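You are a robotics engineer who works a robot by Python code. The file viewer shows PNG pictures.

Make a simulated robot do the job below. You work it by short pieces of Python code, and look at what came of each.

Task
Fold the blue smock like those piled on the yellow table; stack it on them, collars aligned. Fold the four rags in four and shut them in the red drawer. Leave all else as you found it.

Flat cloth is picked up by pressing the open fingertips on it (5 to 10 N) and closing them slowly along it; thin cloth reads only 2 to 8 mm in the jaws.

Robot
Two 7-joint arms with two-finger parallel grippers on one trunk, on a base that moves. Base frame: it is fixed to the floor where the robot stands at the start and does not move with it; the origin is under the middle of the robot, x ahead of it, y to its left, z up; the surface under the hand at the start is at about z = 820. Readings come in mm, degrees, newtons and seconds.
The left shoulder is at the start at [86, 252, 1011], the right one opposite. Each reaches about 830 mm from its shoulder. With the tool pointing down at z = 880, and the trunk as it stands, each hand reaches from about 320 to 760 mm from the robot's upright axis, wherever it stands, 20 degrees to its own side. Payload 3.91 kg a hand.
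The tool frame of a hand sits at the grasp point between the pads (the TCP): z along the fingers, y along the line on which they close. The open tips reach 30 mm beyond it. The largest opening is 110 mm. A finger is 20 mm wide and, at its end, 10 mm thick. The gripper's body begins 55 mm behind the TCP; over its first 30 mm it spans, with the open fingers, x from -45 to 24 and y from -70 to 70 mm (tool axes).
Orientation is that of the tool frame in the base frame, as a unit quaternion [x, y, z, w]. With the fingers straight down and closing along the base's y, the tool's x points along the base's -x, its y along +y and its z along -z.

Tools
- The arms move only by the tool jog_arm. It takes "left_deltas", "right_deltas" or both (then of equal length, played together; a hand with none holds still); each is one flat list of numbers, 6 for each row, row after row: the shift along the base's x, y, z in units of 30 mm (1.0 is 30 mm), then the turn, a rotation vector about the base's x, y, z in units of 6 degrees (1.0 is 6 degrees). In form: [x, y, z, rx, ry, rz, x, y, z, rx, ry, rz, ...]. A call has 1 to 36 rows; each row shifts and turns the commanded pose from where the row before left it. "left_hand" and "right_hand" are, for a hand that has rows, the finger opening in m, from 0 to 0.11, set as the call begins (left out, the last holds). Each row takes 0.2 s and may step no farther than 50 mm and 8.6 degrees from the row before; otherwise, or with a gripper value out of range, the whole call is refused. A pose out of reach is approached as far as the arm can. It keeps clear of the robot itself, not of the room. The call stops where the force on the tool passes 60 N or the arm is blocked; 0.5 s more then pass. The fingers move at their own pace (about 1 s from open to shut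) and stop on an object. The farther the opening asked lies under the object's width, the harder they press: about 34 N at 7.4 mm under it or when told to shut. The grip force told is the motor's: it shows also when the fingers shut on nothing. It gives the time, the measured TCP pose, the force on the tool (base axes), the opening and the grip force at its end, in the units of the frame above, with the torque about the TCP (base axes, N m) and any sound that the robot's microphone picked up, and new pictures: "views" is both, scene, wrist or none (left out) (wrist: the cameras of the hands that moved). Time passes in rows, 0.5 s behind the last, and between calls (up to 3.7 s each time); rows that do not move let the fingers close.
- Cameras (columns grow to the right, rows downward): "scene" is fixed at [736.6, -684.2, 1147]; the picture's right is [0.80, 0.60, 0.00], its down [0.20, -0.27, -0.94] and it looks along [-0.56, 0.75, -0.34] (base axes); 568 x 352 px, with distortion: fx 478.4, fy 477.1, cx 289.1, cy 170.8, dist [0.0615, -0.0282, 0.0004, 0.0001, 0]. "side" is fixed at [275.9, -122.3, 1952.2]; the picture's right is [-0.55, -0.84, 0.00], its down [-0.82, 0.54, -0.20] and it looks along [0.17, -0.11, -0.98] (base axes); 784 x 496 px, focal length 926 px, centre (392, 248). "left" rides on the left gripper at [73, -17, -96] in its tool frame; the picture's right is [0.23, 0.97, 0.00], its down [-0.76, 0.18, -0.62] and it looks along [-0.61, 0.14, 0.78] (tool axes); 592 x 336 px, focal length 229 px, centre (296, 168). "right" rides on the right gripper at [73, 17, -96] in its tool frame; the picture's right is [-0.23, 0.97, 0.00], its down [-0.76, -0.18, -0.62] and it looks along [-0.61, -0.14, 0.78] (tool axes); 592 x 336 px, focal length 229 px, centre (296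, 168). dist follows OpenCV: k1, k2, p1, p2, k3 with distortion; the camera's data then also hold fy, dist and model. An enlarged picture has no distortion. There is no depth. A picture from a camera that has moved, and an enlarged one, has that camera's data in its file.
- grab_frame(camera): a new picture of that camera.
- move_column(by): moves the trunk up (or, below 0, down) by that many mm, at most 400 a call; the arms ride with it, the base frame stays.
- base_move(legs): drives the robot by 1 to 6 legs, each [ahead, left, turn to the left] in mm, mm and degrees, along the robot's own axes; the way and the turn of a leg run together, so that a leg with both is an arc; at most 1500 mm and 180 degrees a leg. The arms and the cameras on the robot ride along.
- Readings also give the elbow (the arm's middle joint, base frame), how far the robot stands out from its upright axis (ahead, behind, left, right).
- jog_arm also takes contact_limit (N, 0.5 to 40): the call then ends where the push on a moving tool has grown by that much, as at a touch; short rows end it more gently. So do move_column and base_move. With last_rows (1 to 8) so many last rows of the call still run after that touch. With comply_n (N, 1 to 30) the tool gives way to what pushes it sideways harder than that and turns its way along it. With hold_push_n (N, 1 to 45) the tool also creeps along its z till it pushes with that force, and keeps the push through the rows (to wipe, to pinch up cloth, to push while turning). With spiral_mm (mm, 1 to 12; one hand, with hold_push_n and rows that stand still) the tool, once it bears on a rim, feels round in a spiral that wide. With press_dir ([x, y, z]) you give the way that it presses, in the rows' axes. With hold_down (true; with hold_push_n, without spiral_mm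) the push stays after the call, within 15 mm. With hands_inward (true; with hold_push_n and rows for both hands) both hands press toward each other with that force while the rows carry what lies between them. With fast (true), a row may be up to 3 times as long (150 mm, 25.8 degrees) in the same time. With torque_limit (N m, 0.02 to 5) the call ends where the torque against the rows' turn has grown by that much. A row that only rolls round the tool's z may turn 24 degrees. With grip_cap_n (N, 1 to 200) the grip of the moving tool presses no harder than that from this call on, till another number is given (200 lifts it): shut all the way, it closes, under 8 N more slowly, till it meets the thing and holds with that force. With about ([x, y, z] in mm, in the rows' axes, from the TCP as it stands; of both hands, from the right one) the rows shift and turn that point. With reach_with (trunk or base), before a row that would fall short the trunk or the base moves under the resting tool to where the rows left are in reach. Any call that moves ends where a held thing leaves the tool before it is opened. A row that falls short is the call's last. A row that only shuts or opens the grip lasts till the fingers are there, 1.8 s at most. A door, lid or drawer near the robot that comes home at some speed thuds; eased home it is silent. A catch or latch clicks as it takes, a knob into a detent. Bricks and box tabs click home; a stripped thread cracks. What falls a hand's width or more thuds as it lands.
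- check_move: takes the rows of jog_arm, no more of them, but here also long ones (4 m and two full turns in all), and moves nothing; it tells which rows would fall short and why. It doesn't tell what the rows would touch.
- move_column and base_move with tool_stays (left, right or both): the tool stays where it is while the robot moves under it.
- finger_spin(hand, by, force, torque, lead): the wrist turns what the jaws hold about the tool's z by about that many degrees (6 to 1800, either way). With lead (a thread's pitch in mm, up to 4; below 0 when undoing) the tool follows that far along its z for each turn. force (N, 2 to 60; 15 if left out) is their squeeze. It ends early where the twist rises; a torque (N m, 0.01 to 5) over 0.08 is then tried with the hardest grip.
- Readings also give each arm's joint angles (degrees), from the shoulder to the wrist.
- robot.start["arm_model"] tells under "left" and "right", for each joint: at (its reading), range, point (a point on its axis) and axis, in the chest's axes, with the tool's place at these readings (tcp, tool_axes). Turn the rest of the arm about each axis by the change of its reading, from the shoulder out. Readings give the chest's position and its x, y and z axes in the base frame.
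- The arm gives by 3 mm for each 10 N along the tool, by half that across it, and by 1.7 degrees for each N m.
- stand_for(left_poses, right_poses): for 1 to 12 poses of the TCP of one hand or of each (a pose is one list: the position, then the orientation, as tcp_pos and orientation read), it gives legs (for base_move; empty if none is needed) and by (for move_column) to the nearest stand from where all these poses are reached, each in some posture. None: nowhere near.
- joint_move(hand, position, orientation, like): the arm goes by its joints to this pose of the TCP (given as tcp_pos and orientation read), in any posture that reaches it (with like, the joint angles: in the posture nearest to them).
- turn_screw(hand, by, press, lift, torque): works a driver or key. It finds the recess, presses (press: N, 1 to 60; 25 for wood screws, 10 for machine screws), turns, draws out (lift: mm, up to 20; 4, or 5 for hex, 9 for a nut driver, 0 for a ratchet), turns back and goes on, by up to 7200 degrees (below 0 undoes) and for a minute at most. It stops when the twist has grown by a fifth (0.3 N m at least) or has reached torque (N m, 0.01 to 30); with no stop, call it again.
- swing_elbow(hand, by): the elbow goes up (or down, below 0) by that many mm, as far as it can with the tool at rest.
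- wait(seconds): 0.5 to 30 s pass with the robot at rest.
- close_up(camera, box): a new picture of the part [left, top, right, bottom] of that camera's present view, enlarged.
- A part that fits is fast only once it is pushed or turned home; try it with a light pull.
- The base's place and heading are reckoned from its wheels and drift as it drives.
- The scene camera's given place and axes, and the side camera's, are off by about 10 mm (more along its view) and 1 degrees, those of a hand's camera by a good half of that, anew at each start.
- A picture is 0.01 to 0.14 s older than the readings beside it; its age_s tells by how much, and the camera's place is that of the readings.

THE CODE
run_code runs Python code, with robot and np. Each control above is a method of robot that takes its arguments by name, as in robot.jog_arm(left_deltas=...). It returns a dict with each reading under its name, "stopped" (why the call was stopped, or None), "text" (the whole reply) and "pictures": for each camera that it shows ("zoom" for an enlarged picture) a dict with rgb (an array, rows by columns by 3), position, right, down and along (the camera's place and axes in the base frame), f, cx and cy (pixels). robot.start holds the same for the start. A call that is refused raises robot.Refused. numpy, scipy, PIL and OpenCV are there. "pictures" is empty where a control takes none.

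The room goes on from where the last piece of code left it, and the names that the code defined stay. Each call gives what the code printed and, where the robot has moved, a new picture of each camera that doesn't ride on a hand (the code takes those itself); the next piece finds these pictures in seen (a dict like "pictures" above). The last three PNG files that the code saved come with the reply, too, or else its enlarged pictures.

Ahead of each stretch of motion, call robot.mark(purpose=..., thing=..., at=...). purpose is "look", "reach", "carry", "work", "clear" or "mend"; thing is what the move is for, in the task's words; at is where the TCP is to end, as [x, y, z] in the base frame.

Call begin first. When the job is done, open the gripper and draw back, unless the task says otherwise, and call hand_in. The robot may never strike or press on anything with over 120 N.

Request:
begin()

```text
The code runs in /workdir/runs/start0.
clock: 0.0
left_tcp_pos: [496.3, -34.5, 973.7]
left_orientation: [0.004, 1.0, -0.002, -0.002]
left_contact_force: [0.0, 0.0, 0.0]
left_moment: [0.0, 0.0, 0.0]
left_gripper_width: 110.0
left_grasp_force: 0.1
left_joint angles: [139.5, 5.5, -82.0, 81.7, -76.7, 101.0, -101.9]
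left_elbow: [408.0, 254.1, 1097.9]
right_tcp_pos: [329.2, -379.4, 1060.9]
right_orientation: [0.001, 1.0, -0.003, 0.001]
right_contact_force: [0.0, 0.0, 0.0]
right_moment: [0.0, 0.0, 0.0]
right_gripper_width: 110.0
right_grasp_force: 0.1
right_joint angles: [49.7, 120.9, 15.5, 121.8, -48.0, 97.6, -144.9]
right_elbow: [68.9, -533.9, 1190.2]
trunk travel left (down, up): [-271.0, 244.0]
robot x, y, heading: [-1.8, 2.0, 0.0]
stands out: [540.0, 320.0, 320.0, 610.0]
chest position: [69.2, 0.0, 1022.4]
chest axes: [[0.8177, 0.0, -0.5756], [0.0, 1.0, 0.0], [0.5756, 0.0, 0.8177]]
at 0 s; pictures: scene, side
```

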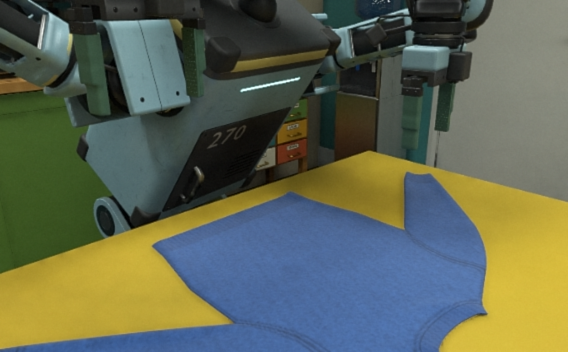

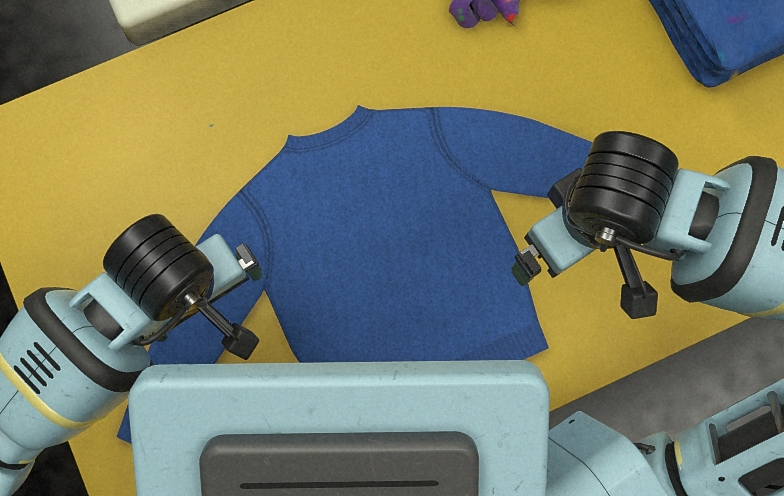

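```python
from PIL import Image
import json
print(robot.start.keys())
print({k:v for k,v in robot.start.items() if k not in ('pictures','text')})
P={}
for c in ['scene','side','left','right']:
    r=robot.grab_frame(camera=c)
    p=r['pictures'][c]; P[c]=p
    print(c,{k:v for k,v in p.items() if k!='rgb'})
for c in ['side','left','right']:
    im=Image.fromarray(P[c]['rgb']); im.resize((im.width*2,im.height*2),Image.LANCZOS).save(c+'.png')
```

```text
dict_keys(['stopped', 'text', 'clock', 'left_tcp_pos', 'left_orientation', 'left_contact_force', 'left_moment', 'left_gripper_width', 'left_grasp_force', 'left_joint angles', 'left_elbow', 'right_tcp_pos', 'right_orientation', 'right_contact_force', 'right_moment', 'right_gripper_width', 'right_grasp_force', 'right_joint angles', 'right_elbow', 'trunk travel left (down, up)', 'robot x, y, heading', 'stands out', 'chest position', 'chest axes', 'pictures', 'arm_model'])
{'stopped': None, 'clock': 0.0, 'left_tcp_pos': [496.3, -34.5, 973.7], 'left_orientation': [0.004, 1.0, -0.002, -0.002], 'left_contact_force': [0.0, 0.0, 0.0], 'left_moment': [0.0, 0.0, 0.0], 'left_gripper_width': 110.0, 'left_grasp_force': 0.1, 'left_joint angles': [139.5, 5.5, -82.0, 81.7, -76.7, 101.0, -101.9], 'left_elbow': [408.0, 254.1, 1097.9], 'right_tcp_pos': [329.2, -379.4, 1060.9], 'right_orientation': [0.001, 1.0, -0.003, 0.001], 'right_contact_force': [0.0, 0.0, 0.0], 'right_moment': [0.0, 0.0, 0.0], 'right_gripper_width': 110.0, 'right_grasp_force': 0.1, 'right_joint angles': [49.7, 120.9, 15.5, 121.8, -48.0, 97.6, -144.9], 'right_elbow': [68.9, -533.9, 1190.2], 'trunk travel left (down, up)': [-271.0, 244.0], 'robot x, y, heading': [-1.8, 2.0, 0.0], 'stands out': [540.0, 320.0, 320.0, 610.0], 'chest position': [69.2, 0.0, 1022.4], 'chest axes':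 [[0.8177, 0.0, -0.5756], [0.0, 1.0, 0.0], [0.5756, 0.0, 0.8177]], 'arm_model': {'left': {'at': [139.47, 5.52, -81.97, 81.67, -76.74, 100.98, -101.91], 'range': [[-66.0, 170.0], [-23.0, 147.0], [-147.0, 147.0], [2.0, 144.0], [-164.0, 164.0], [-115.0, 115.0], [-172.0, 172.0]], 'point': [[20.0, 182.0, 0.0], [20.0, 252.0, 0.0], [84.6, 261.6, 75.5], [233.9, 254.5, 256.7], [258.2, 167.1, 305.1], [268.7, -33.7, 361.7], [300.2, -33.9, 316.6]], 'axis': [[0.0, -1.0, 0.0], [-0.76, 0.0, 0.6499], [-0.6468, -0.0962, -0.7565], [0.7613, -0.139, -0.6333], [-0.05, 0.9612, -0.2711], [0.8038, 0.1998, 0.5604], [-0.5725, 0.0034, 0.8199]], 'slides': [False, False, False, False, False, False, False], 'tcp': [377.5, -34.3, 205.9], 'tool_axes': [[-0.8199, 0.0067, -0.5725], [0.0074, 1.0, 0.0011], [0.5725, -0.0034, -0.8199]]}, 'right': {'at': [49.67, 120.87, 15.5, 121.82, -48.03, 97.64, -144.9], 'range': [[-66.0, 170.0], [-23.0, 147.0], [-147.0, 147.0], [2.0, 144.0], [-164.0, 164.0], [-115.0, 115.0], [-172.0, 172.0]], 'point': [[20.0, -182.0, 0.0], [20.0, -252.0, 0.0], [-19.0, -337.7, 33.2], [-96.7, -533.5, 137.0], [-41.8, -497.3, 216.0], [80.9, -378.5, 336.1], [112.7, -378.7, 291.2]], 'axis': [[0.0, -1.0, 0.0], [-0.6472, 0.0, -0.7623], [-0.3911, -0.8583, 0.3321], [-0.8035, 0.4944, 0.3317], [0.5876, 0.569, 0.5753], [-0.4662, 0.8192, -0.3341], [0.5773, -0.0045, -0.8165]], 'slides': [False, False, False, False, False, False, False], 'tcp': [190.6, -379.3, 181.0], 'tool_axes': [[-0.8165, 0.0018, -0.5773], [0.004, 1.0, -0.0026], [0.5773, -0.0045, -0.8165]]}}}
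scene {'position': array([ 736.6, -684.2, 1147. ]), 'right': array([0.8014, 0.5981, 0.    ]), 'down': array([ 0.202 , -0.2707, -0.9412]), 'along': array([-0.563 ,  0.7543, -0.3378]), 'f': 478.4, 'cx': 289.1, 'cy': 170.8, 'fy': 477.1, 'dist': array([ 0.0615, -0.0282,  0.0004,  0.0001,  0.    ]), 'model': 'radial', 'age_s': 0.119}
side {'position': array([ 275.9, -122.3, 1952.2]), 'right': array([-0.5499, -0.8353,  0.    ]), 'down': array([-0.8179,  0.5384, -0.2027]), 'along': array([ 0.1693, -0.1115, -0.9792]), 'f': 925.5, 'cx': 392.0, 'cy': 248.0, 'age_s': 0.108}
left {'position': array([ 424.3,  -50. , 1070.1]), 'right': array([-0.2203,  0.9754, -0.0029]), 'down': array([0.7657, 0.1747, 0.619 ]), 'along': array([ 0.6044,  0.1342, -0.7853]), 'f': 229.3, 'cx': 296.0, 'cy': 168.0, 'age_s': 0.025}
right {'position': array([ 256.8, -361.8, 1155.9]), 'right': array([ 0.2295,  0.9733, -0.0048]), 'down': array([ 0.7604, -0.1762,  0.6252]), 'along': array([ 0.6077, -0.1471, -0.7804]), 'f': 229.3, 'cx': 296.0, 'cy': 168.0, 'age_s': 0.033}
at 0 s; pictures: side.png, left.png, right.png
```

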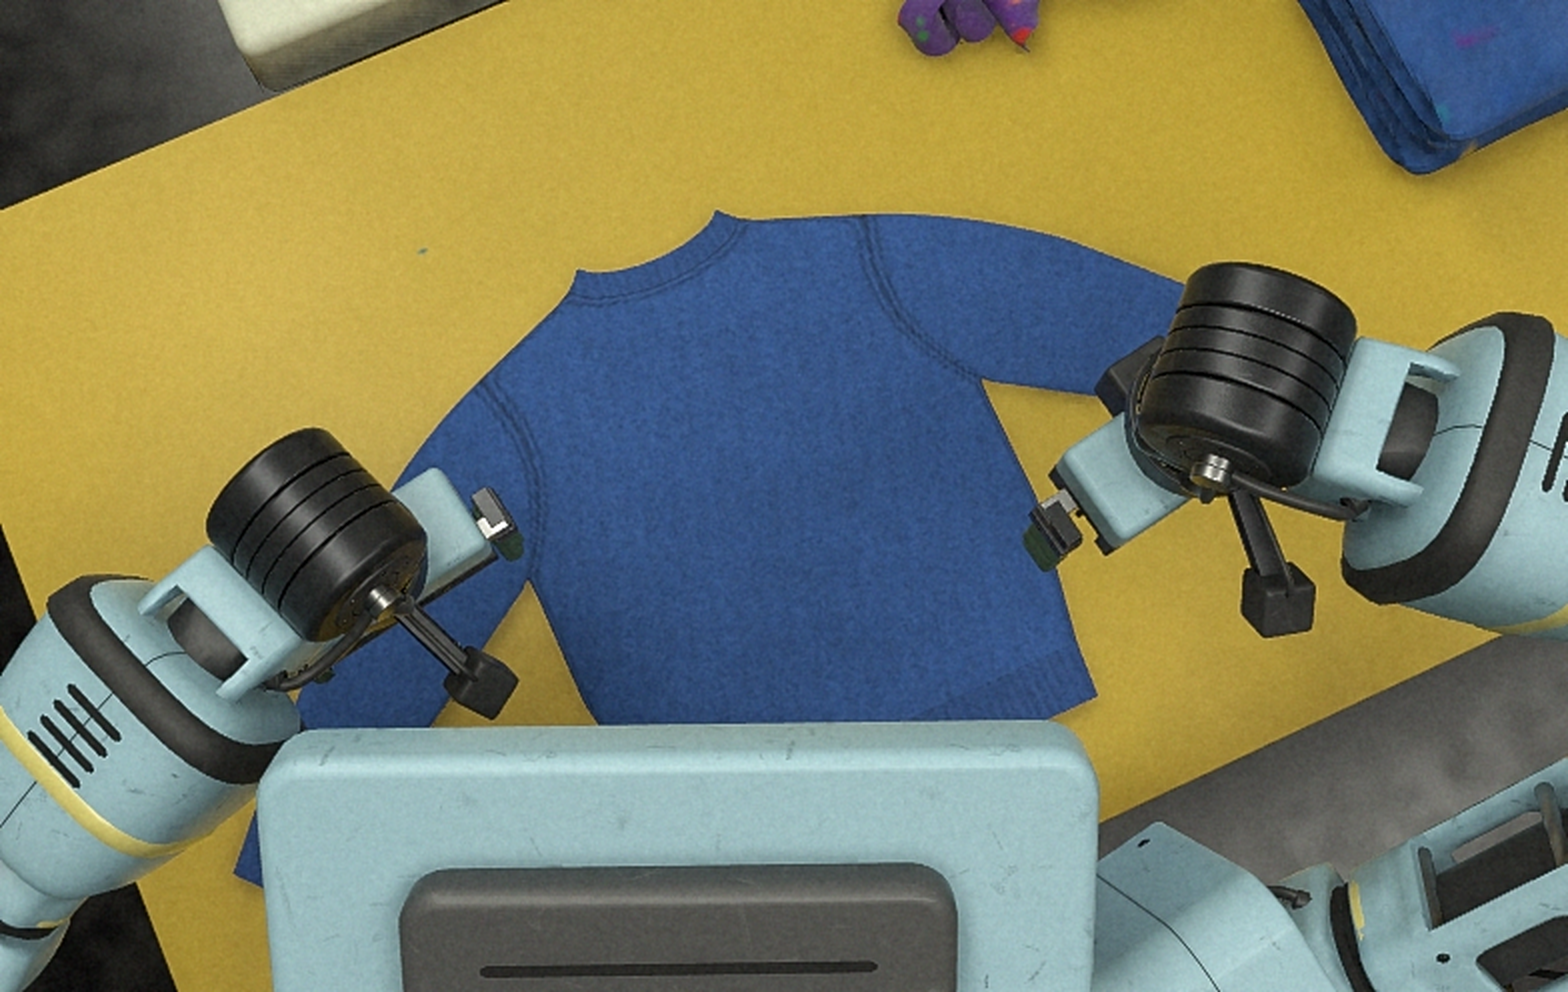

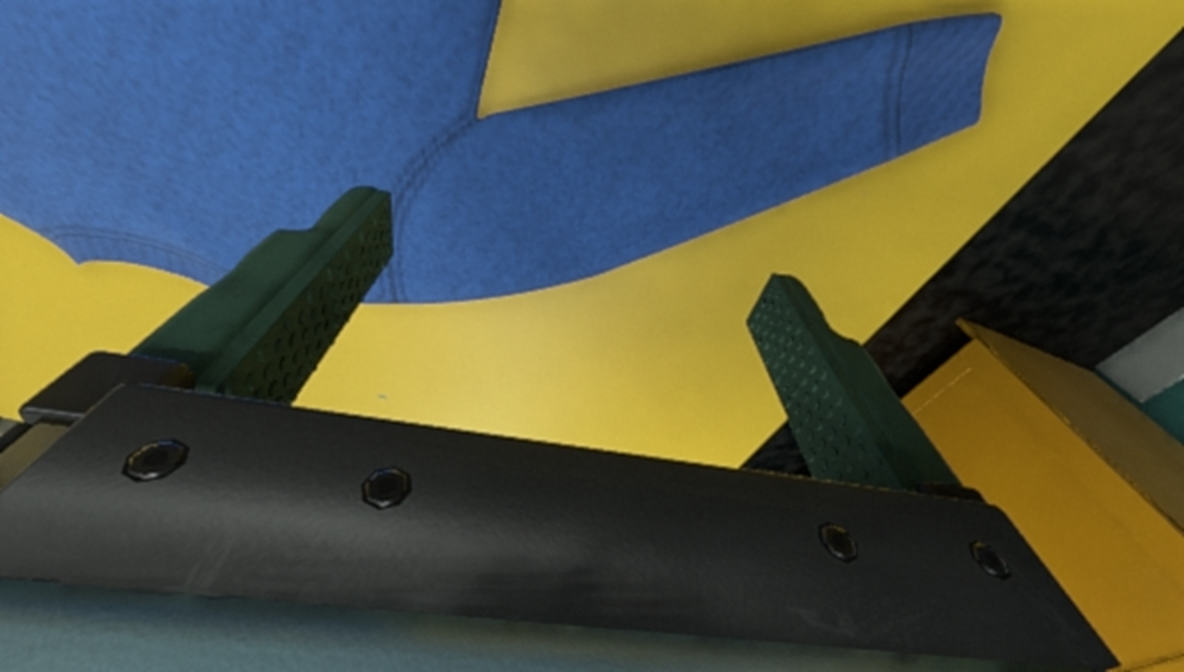

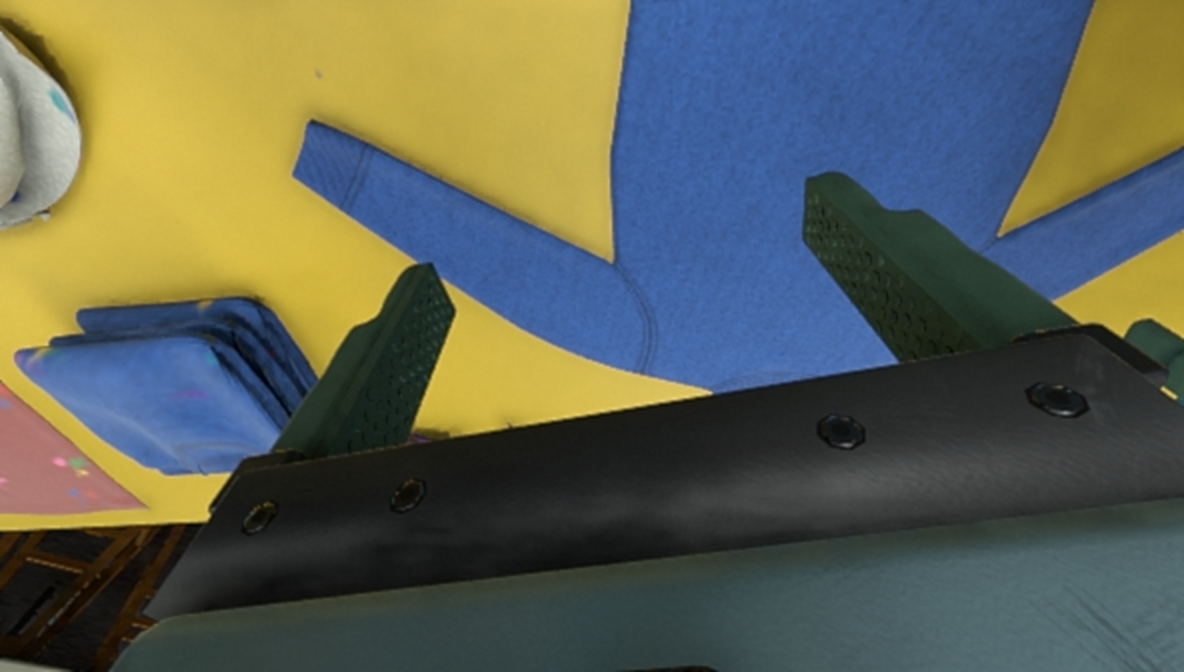

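```python
import cv2
from scipy.spatial.transform import Rotation as R
from PIL import ImageDraw
def proj(p,X):
    X=np.asarray(X,float); d=X-p['position']
    z=d@p['along']; x=(d@p['right'])/z; y=(d@p['down'])/z
    if 'dist' in p and p['dist'] is not None:
        k1,k2,p1,p2,k3=p['dist']; r2=x*x+y*y; k=1+k1*r2+k2*r2**2+k3*r2**3
        x,y=x*k+2*p1*x*y+p2*(r2+2*x*x), y*k+p1*(r2+2*y*y)+2*p2*x*y
    u=p['cx']+p['f']*x; v=p['cy']+p.get('fy',p['f'])*y
    u=np.where(z>0,u,-1e4)
    return np.stack([u,v],-1)
def ray(p,u,v):
    x=(u-p['cx'])/p['f']; y=(v-p['cy'])/p.get('fy',p['f'])
    if 'dist' in p and p['dist'] is not None:
        x,y=cv2.undistortPoints(np.array([[[x,y]]],float),np.eye(3),np.array(p['dist']))[0,0]
    return p['along']+x*p['right']+y*p['down']
def unp(p,u,v,z=820):
    d=ray(p,u,v); t=(z-p['position'][2])/d[2]; return p['position']+t*d
def ortho(p,xr,yr,z=820,s=1.0,grid=100,name=None):
    # up = +x, left = +y
    xs=np.arange(xr[1],xr[0],-1/s); ys=np.arange(yr[1],yr[0],-1/s)
    Xg,Yg=np.meshgrid(xs,ys,indexing='ij')
    uv=proj(p,np.stack([Xg,Yg,np.full_like(Xg,z)],-1)).astype(np.float32)
    im=cv2.remap(p['rgb'],uv[...,0]-.5,uv[...,1]-.5,cv2.INTER_CUBIC)
    im=Image.fromarray(im)
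    if grid:
        d=ImageDraw.Draw(im,'RGBA')
        for x in range(int(np.ceil(xr[0]/grid))*grid,int(xr[1])+1,grid):
            r=(xr[1]-x)*s; d.line([(0,r),(im.width,r)],fill=(255,255,255,70)); d.text((2,r),str(x),fill=(255,0,0,255))
        for y in range(int(np.ceil(yr[0]/grid))*grid,int(yr[1])+1,grid):
            c=(yr[1]-y)*s; d.line([(c,0),(c,im.height)],fill=(255,255,255,70)); d.text((c+2,2),str(y),fill=(255,0,0,255))
    if name: im.save(name)
    return im
np.set_printoptions(precision=1,suppress=True)
ortho(P['side'],(0,1000),(-1000,400),name='a.png')
ortho(P['right'],(0,1100),(-1300,300),name='b.png')
ortho(P['scene'],(0,1000),(-1000,400),name='c.png')
```

```text
at 0 s; pictures: a.png, b.png, c.png
```

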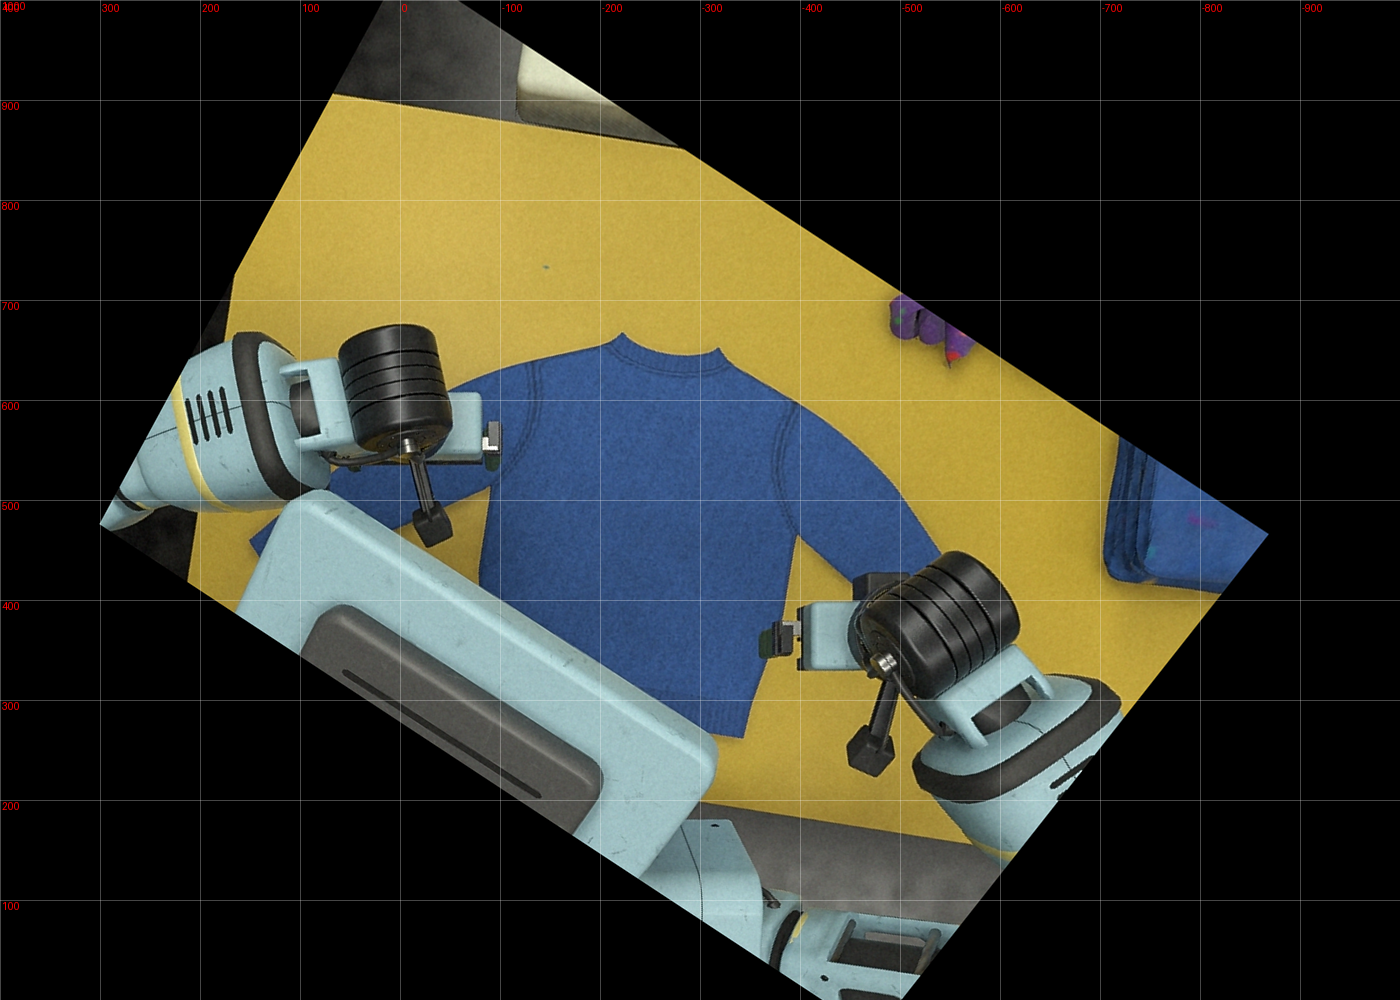

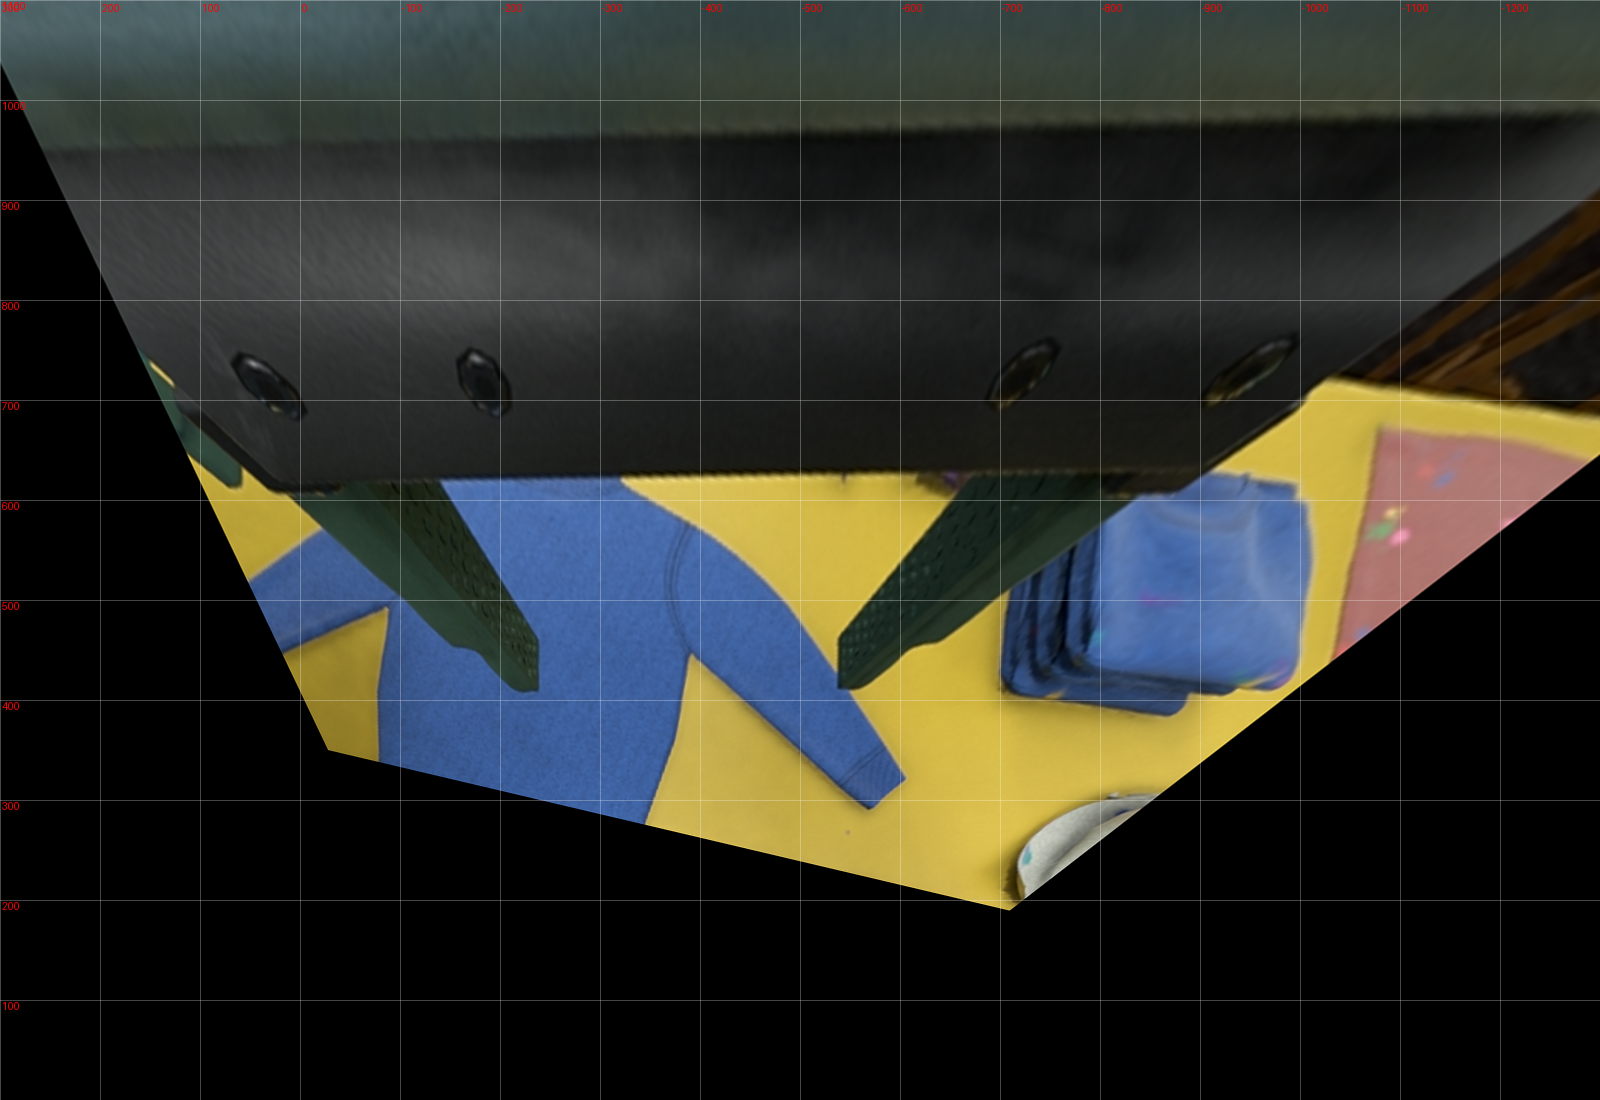

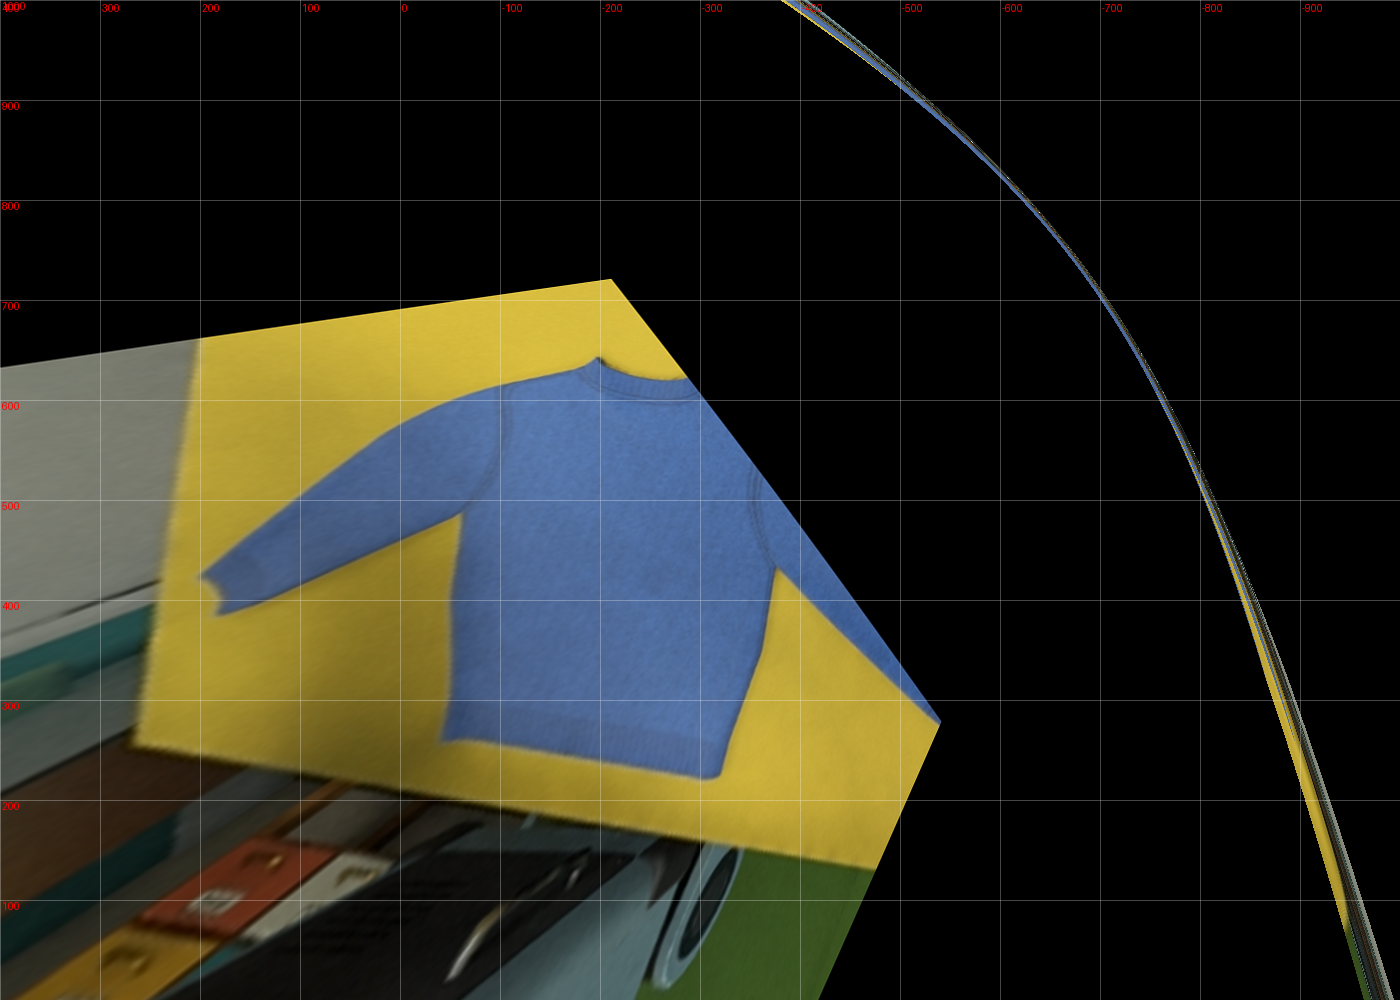

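```python
def cu(cam,box,name=None,scale=1):
    r=robot.close_up(camera=cam,box=box); p=r['pictures']['zoom']
    if name:
        im=Image.fromarray(p['rgb']); im.resize((int(im.width*scale),int(im.height*scale)),Image.LANCZOS).save(name)
    return p
z1=cu('scene',[230,60,390,190],'a.png',1.5)
z2=cu('right',[0,130,190,270],'b.png',1.5)
z3=cu('side',[620,0,784,105],'c.png',1.5)
print(z1['rgb'].shape,{k:v for k,v in z1.items() if k!='rgb'})
```

```text
(351, 568, 3) {'position': array([ 736.6, -684.2, 1147. ]), 'right': array([0.8, 0.6, 0. ]), 'down': array([ 0.2, -0.3, -0.9]), 'along': array([-0.6,  0.8, -0.3]), 'f': 1291.2, 'cx': 227.8, 'cy': 298.9, 'age_s': 0.119}
at 0 s; pictures: a.png, b.png, c.png
```

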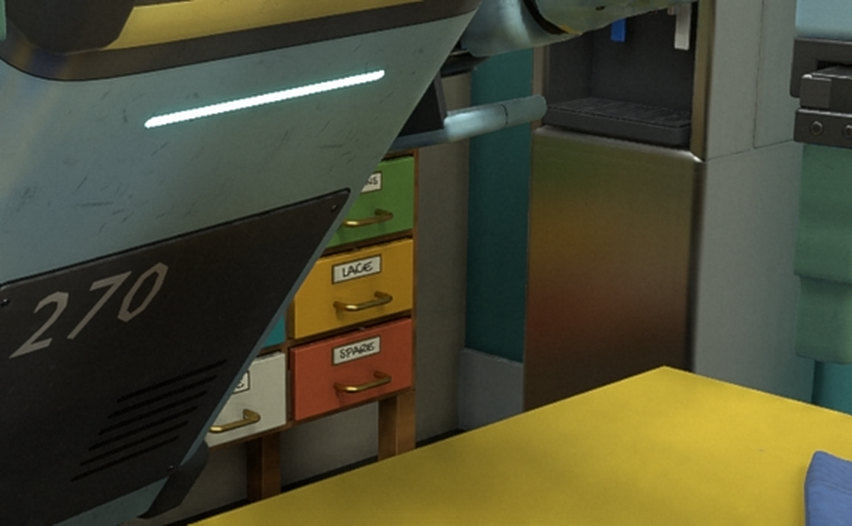

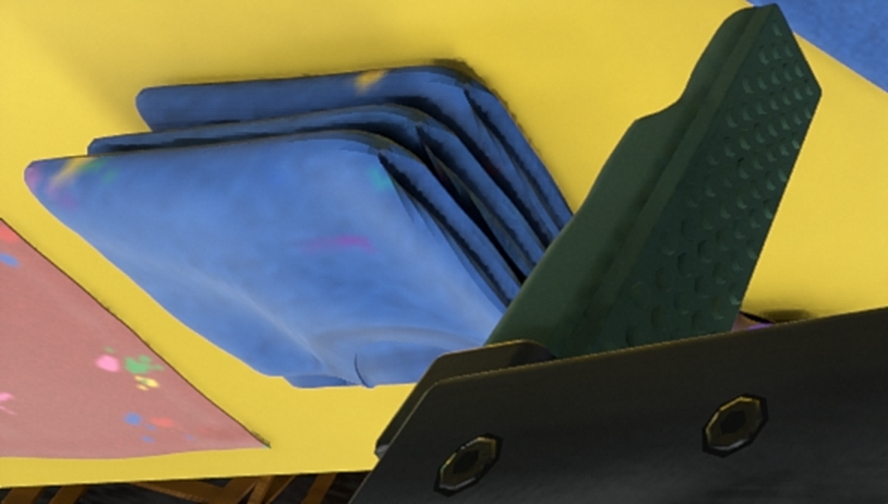

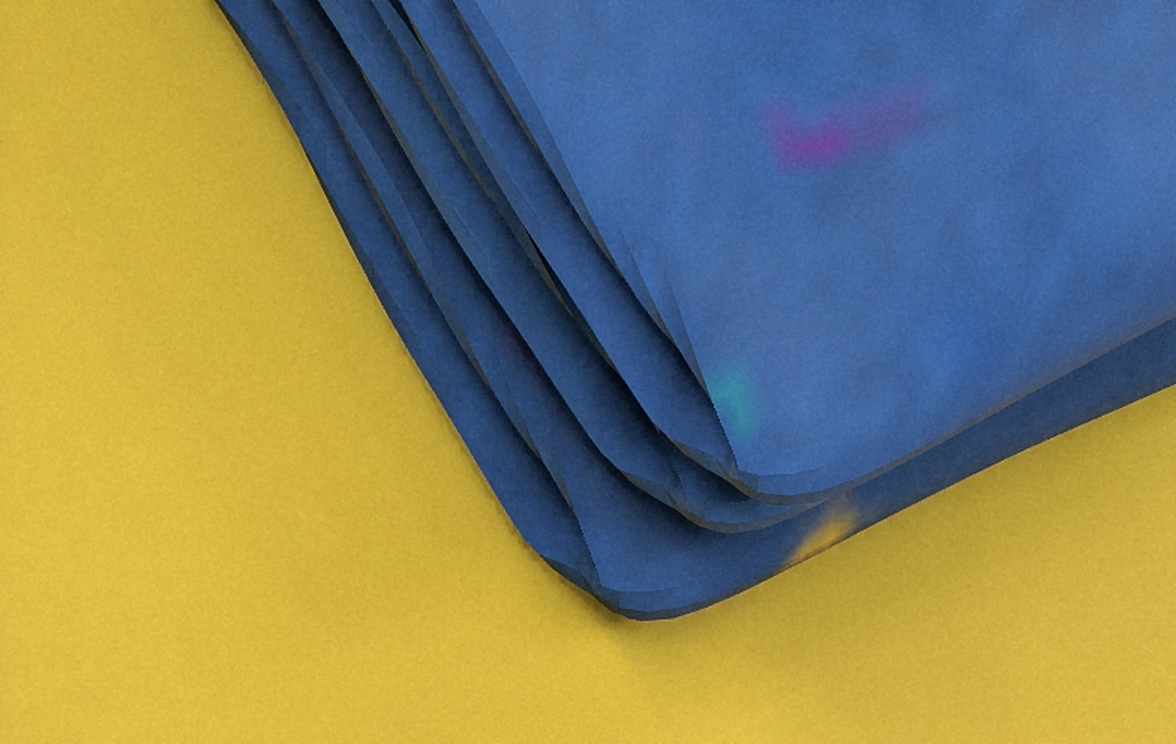

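```python
ortho(P['left'],(350,800),(-350,300),s=2,grid=50,name='a.png')
z=cu('side',[250,70,450,196],'b.png',1.5)
z=cu('scene',[380,220,568,352],'c.png',2)
```

```text
at 0 s; pictures: a.png, b.png, c.png
```

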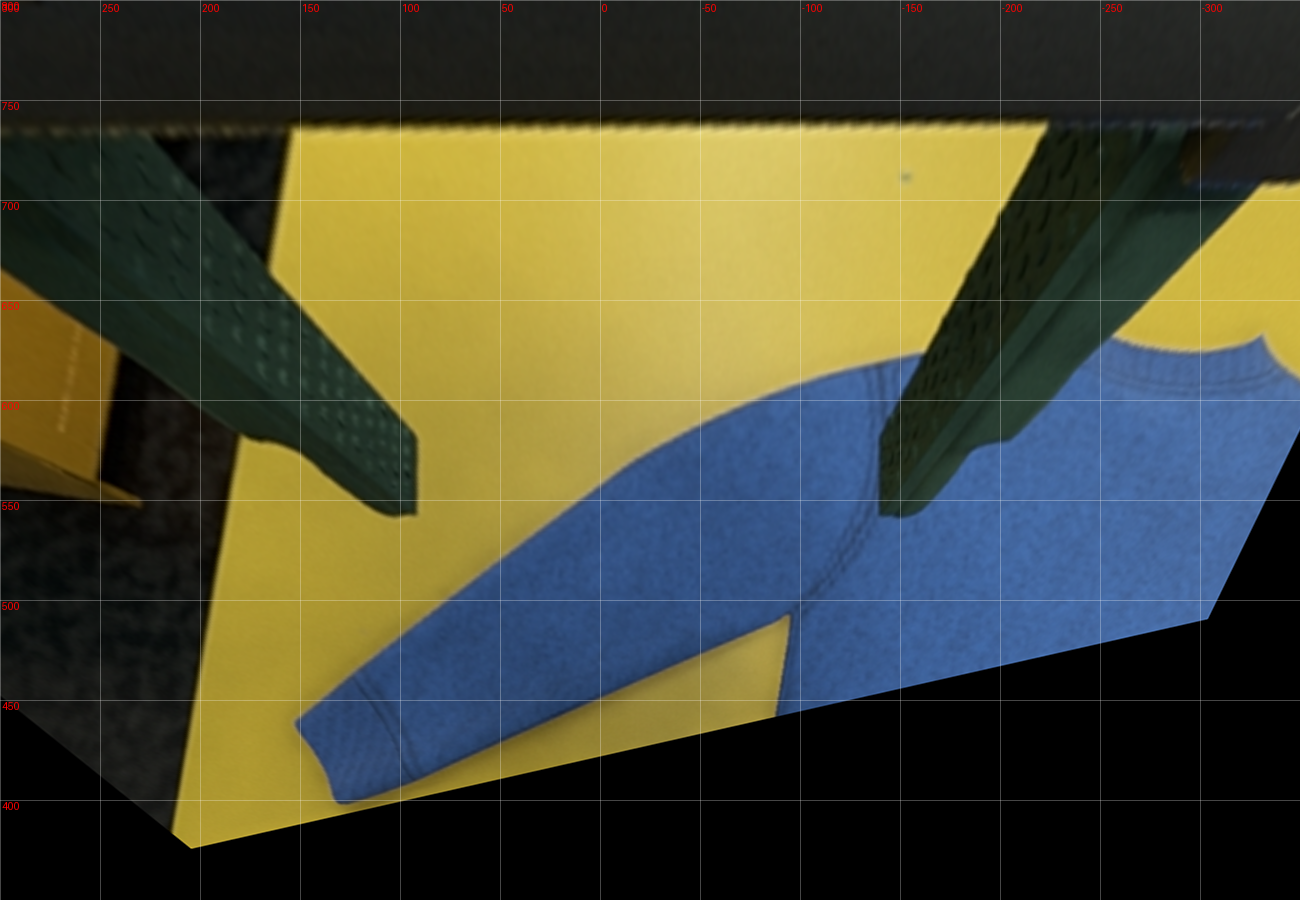

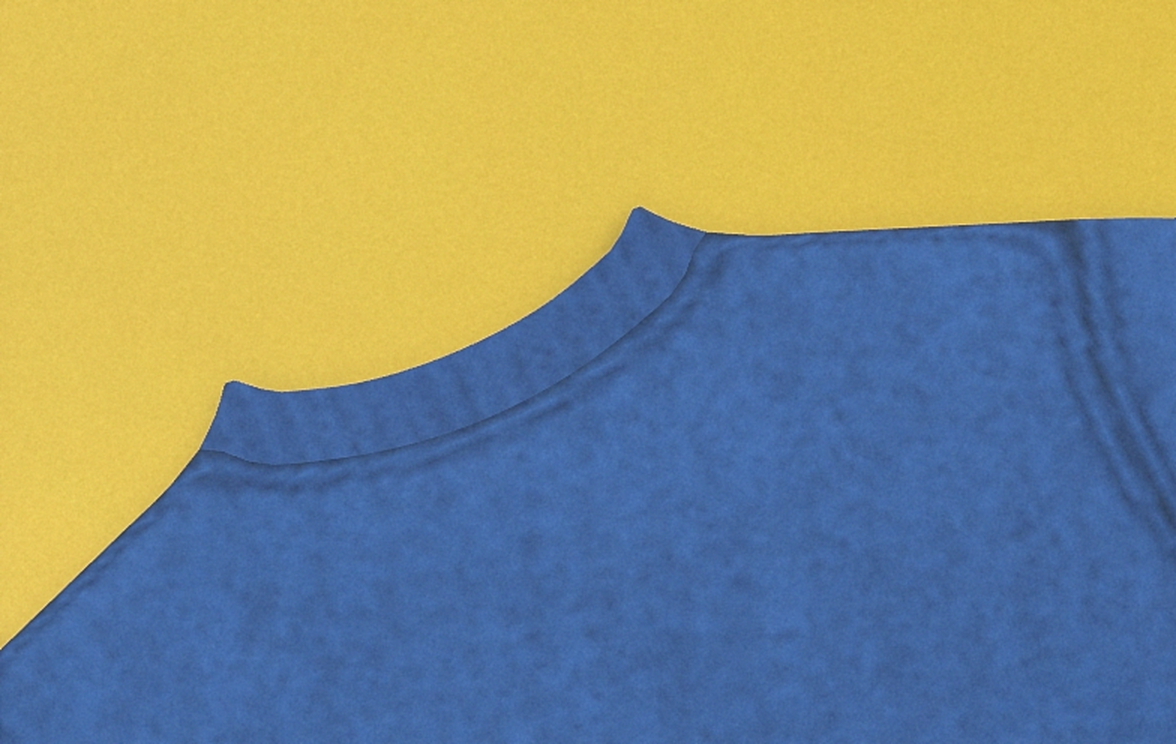

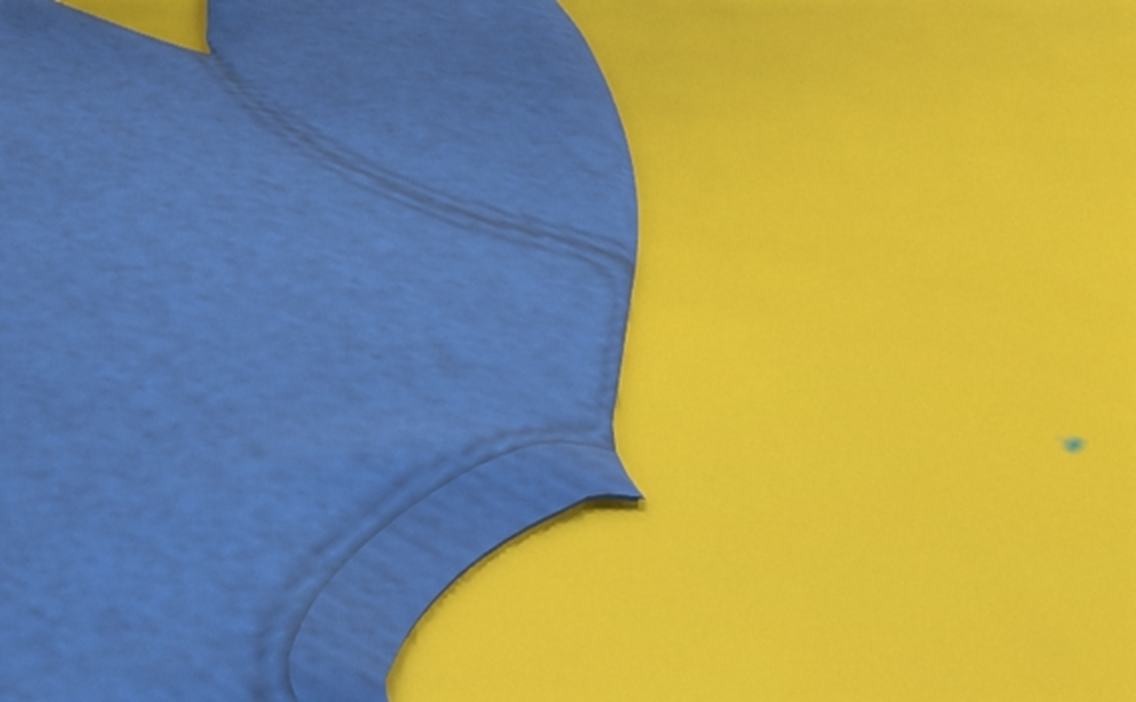

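```python
from scipy.spatial.transform import Slerp
np.set_printoptions(precision=2,suppress=True)
R0=R.from_quat([0,1,0,0])
S=dict(robot.start)
def upd(r):
    for k,v in r.items():
        if k not in('pictures',): S[k]=v
    return r
def pose(h): return np.array(S[h+'_tcp_pos'],float), R.from_quat(S[h+'_orientation'])
def ori(yaw=0,tilt=0,roll=0):
    # yaw about z; tilt>0: fingers point forward (away from camera side); roll>0: fingers point to the hand's left
    return R.from_euler('z',yaw,degrees=True)*R.from_euler('y',-tilt,degrees=True)*R.from_euler('x',roll,degrees=True)*R0
def dense(p0,r0,wps,smooth=0):
    Ps=[p0];Rs=[r0]
    for p,r in wps:
        p=np.array(p,float); r=Rs[-1] if r is None else r
        a=Ps[-1];ra=Rs[-1]; rv=(r*ra.inv()).as_rotvec()
        n=max(1,int(np.ceil(max(np.linalg.norm(p-a)/2,np.degrees(np.linalg.norm(rv))/0.4))))
        for i in range(1,n+1):
            Ps.append(a+(p-a)*i/n); Rs.append(R.from_rotvec(rv*i/n)*ra)
    Ps=np.array(Ps)
    if smooth and len(Ps)>4:
        k=int(smooth/2); out=Ps.copy()
        for i in range(len(Ps)):
            w=min(k,i,len(Ps)-1-i); out[i]=Ps[i-w:i+w+1].mean(0)
        Ps=out
    return Ps,Rs
def cost(Ps,Rs,v,w):
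    d=np.linalg.norm(np.diff(Ps,axis=0),axis=1)/v
    RR=R.concatenate(Rs); a=np.degrees((RR[1:]*RR[:-1].inv()).magnitude())/w
    return np.r_[0,np.cumsum(np.maximum(np.maximum(d,a),1e-9))]
def sample(Ps,Rs,c,n,ease=True):
    wts=np.ones(n)
    if ease and n>=4: wts[0]=wts[-1]=0.5
    t=np.r_[0,np.cumsum(wts)]/wts.sum()*c[-1]; t=np.clip(t,0,c[-1])
    p=np.stack([np.interp(t,c,Ps[:,i]) for i in range(3)],1)
    r=Slerp(c,R.concatenate(Rs))(t)
    return p,r
def torows(p,r):
    return np.hstack([np.diff(p,axis=0)/30,np.degrees((r[1:]*r[:-1].inv()).as_rotvec())/6])
def plan(L=None,Rt=None,v=42,w=7.8,smooth=40,ease=True):
    D={}
    for h,wps in(('left',L),('right',Rt)):
        if wps is not None:
            Ps,Rs=dense(*pose(h),wps,smooth); D[h]=(Ps,Rs,cost(Ps,Rs,v,w))
    n=max(1,int(np.ceil(max(d[2][-1] for d in D.values()))))
    if ease and n>=3:n+=1
    return {h:torows(*sample(*d,n,ease)) for h,d in D.items()}
def brief(r,hands=('left','right')):
    print('stopped:',r.get('stopped'),'t',r.get('clock'))
    for h in hands:
        if h+'_tcp_pos' in r:
            print(' ',h,r[h+'_tcp_pos'],'F',r[h+'_contact_force'],'w',r[h+'_gripper_width'],'g',r[h+'_grasp_force'],'J',r[h+'_joint angles'],'elb',r[h+'_elbow'])
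    known=('left_','right_','clock','trunk travel','robot x','stands out','chest ')
    ex=[l for l in r['text'].split('\n') if not l.startswith(known) and l.strip()]
    if ex: print('  |',' | '.join(ex)[:900])
def play(rows,lh=None,rh=None,quiet=False,**kw):
    n=len(next(iter(rows.values()))); r=None
    nch=int(np.ceil(n/36)); b=np.linspace(0,n,nch+1).round().astype(int)
    for i in range(nch):
        a={h+'_deltas':[float(round(x,5)) for x in v[b[i]:b[i+1]].ravel()] for h,v in rows.items()}
        if lh is not None:a['left_hand']=lh/1000
        if rh is not None:a['right_hand']=rh/1000
        r=upd(robot.jog_arm(**a,**kw))
        if r['stopped']: break
    if not quiet: brief(r,list(rows))
    return r
def chk(rows):
    a={h+'_deltas':[float(round(x,5)) for x in v[:36].ravel()] for h,v in rows.items()}
    r=robot.check_move(**a); print(r['text']); return r
def go(L=None,Rt=None,lh=None,rh=None,v=42,w=7.8,smooth=40,ease=True,**kw):
    return play(plan(L,Rt,v,w,smooth,ease),lh,rh,**kw)
def grab(c,name=None,scale=2):
    p=robot.grab_frame(camera=c)['pictures'][c]; P[c]=p
    if name:
        im=Image.fromarray(p['rgb']); im.resize((int(im.width*scale),int(im.height*scale)),Image.LANCZOS).save(name)
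    return p
rows=plan(Rt=[([370,-680,1190],ori(-50,12))])
chk(rows)
```

```text
every row is in reach
at 0 s; pictures: scene, side
```

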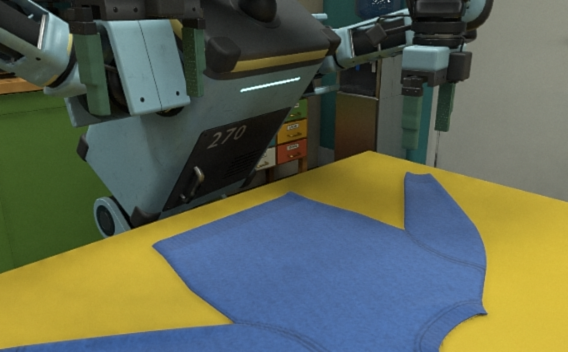

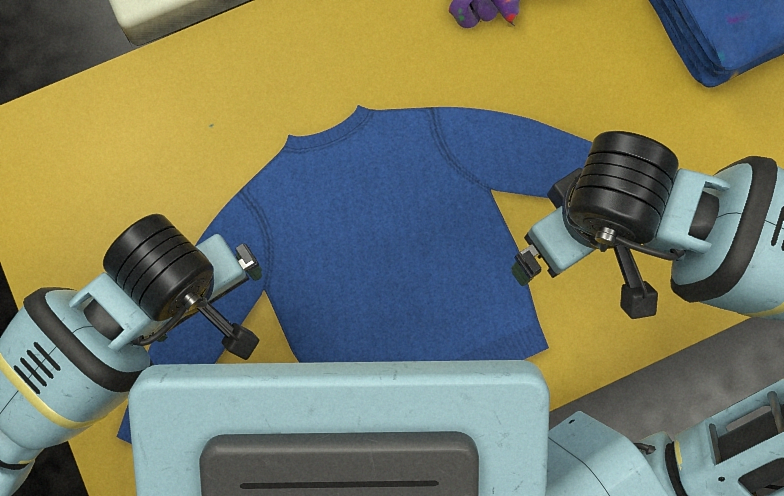

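```python
robot.mark(purpose='look',thing='pile of folded smocks and the rags',at=[370,-680,1190])
r=play(rows)
p=grab('right','a.png',2.5); LOOK1=p
ortho(p,(-100,1000),(-1800,-200),s=1,name='b.png')
```

```text
stopped: None t 2.3
  right [369.9, -680.4, 1189.3] F [0.1, -0.1, -0.2] w 110.0 g 0.1 J [34.8, 129.6, 5.9, 53.4, -63.2, 105.1, -158.5] elb [115.8, -506.0, 1226.1]
  | right joints allow a turn about the tool's z of: [340.0, -10.0]
at 2 s; pictures: scene, side, a.png, b.png
```

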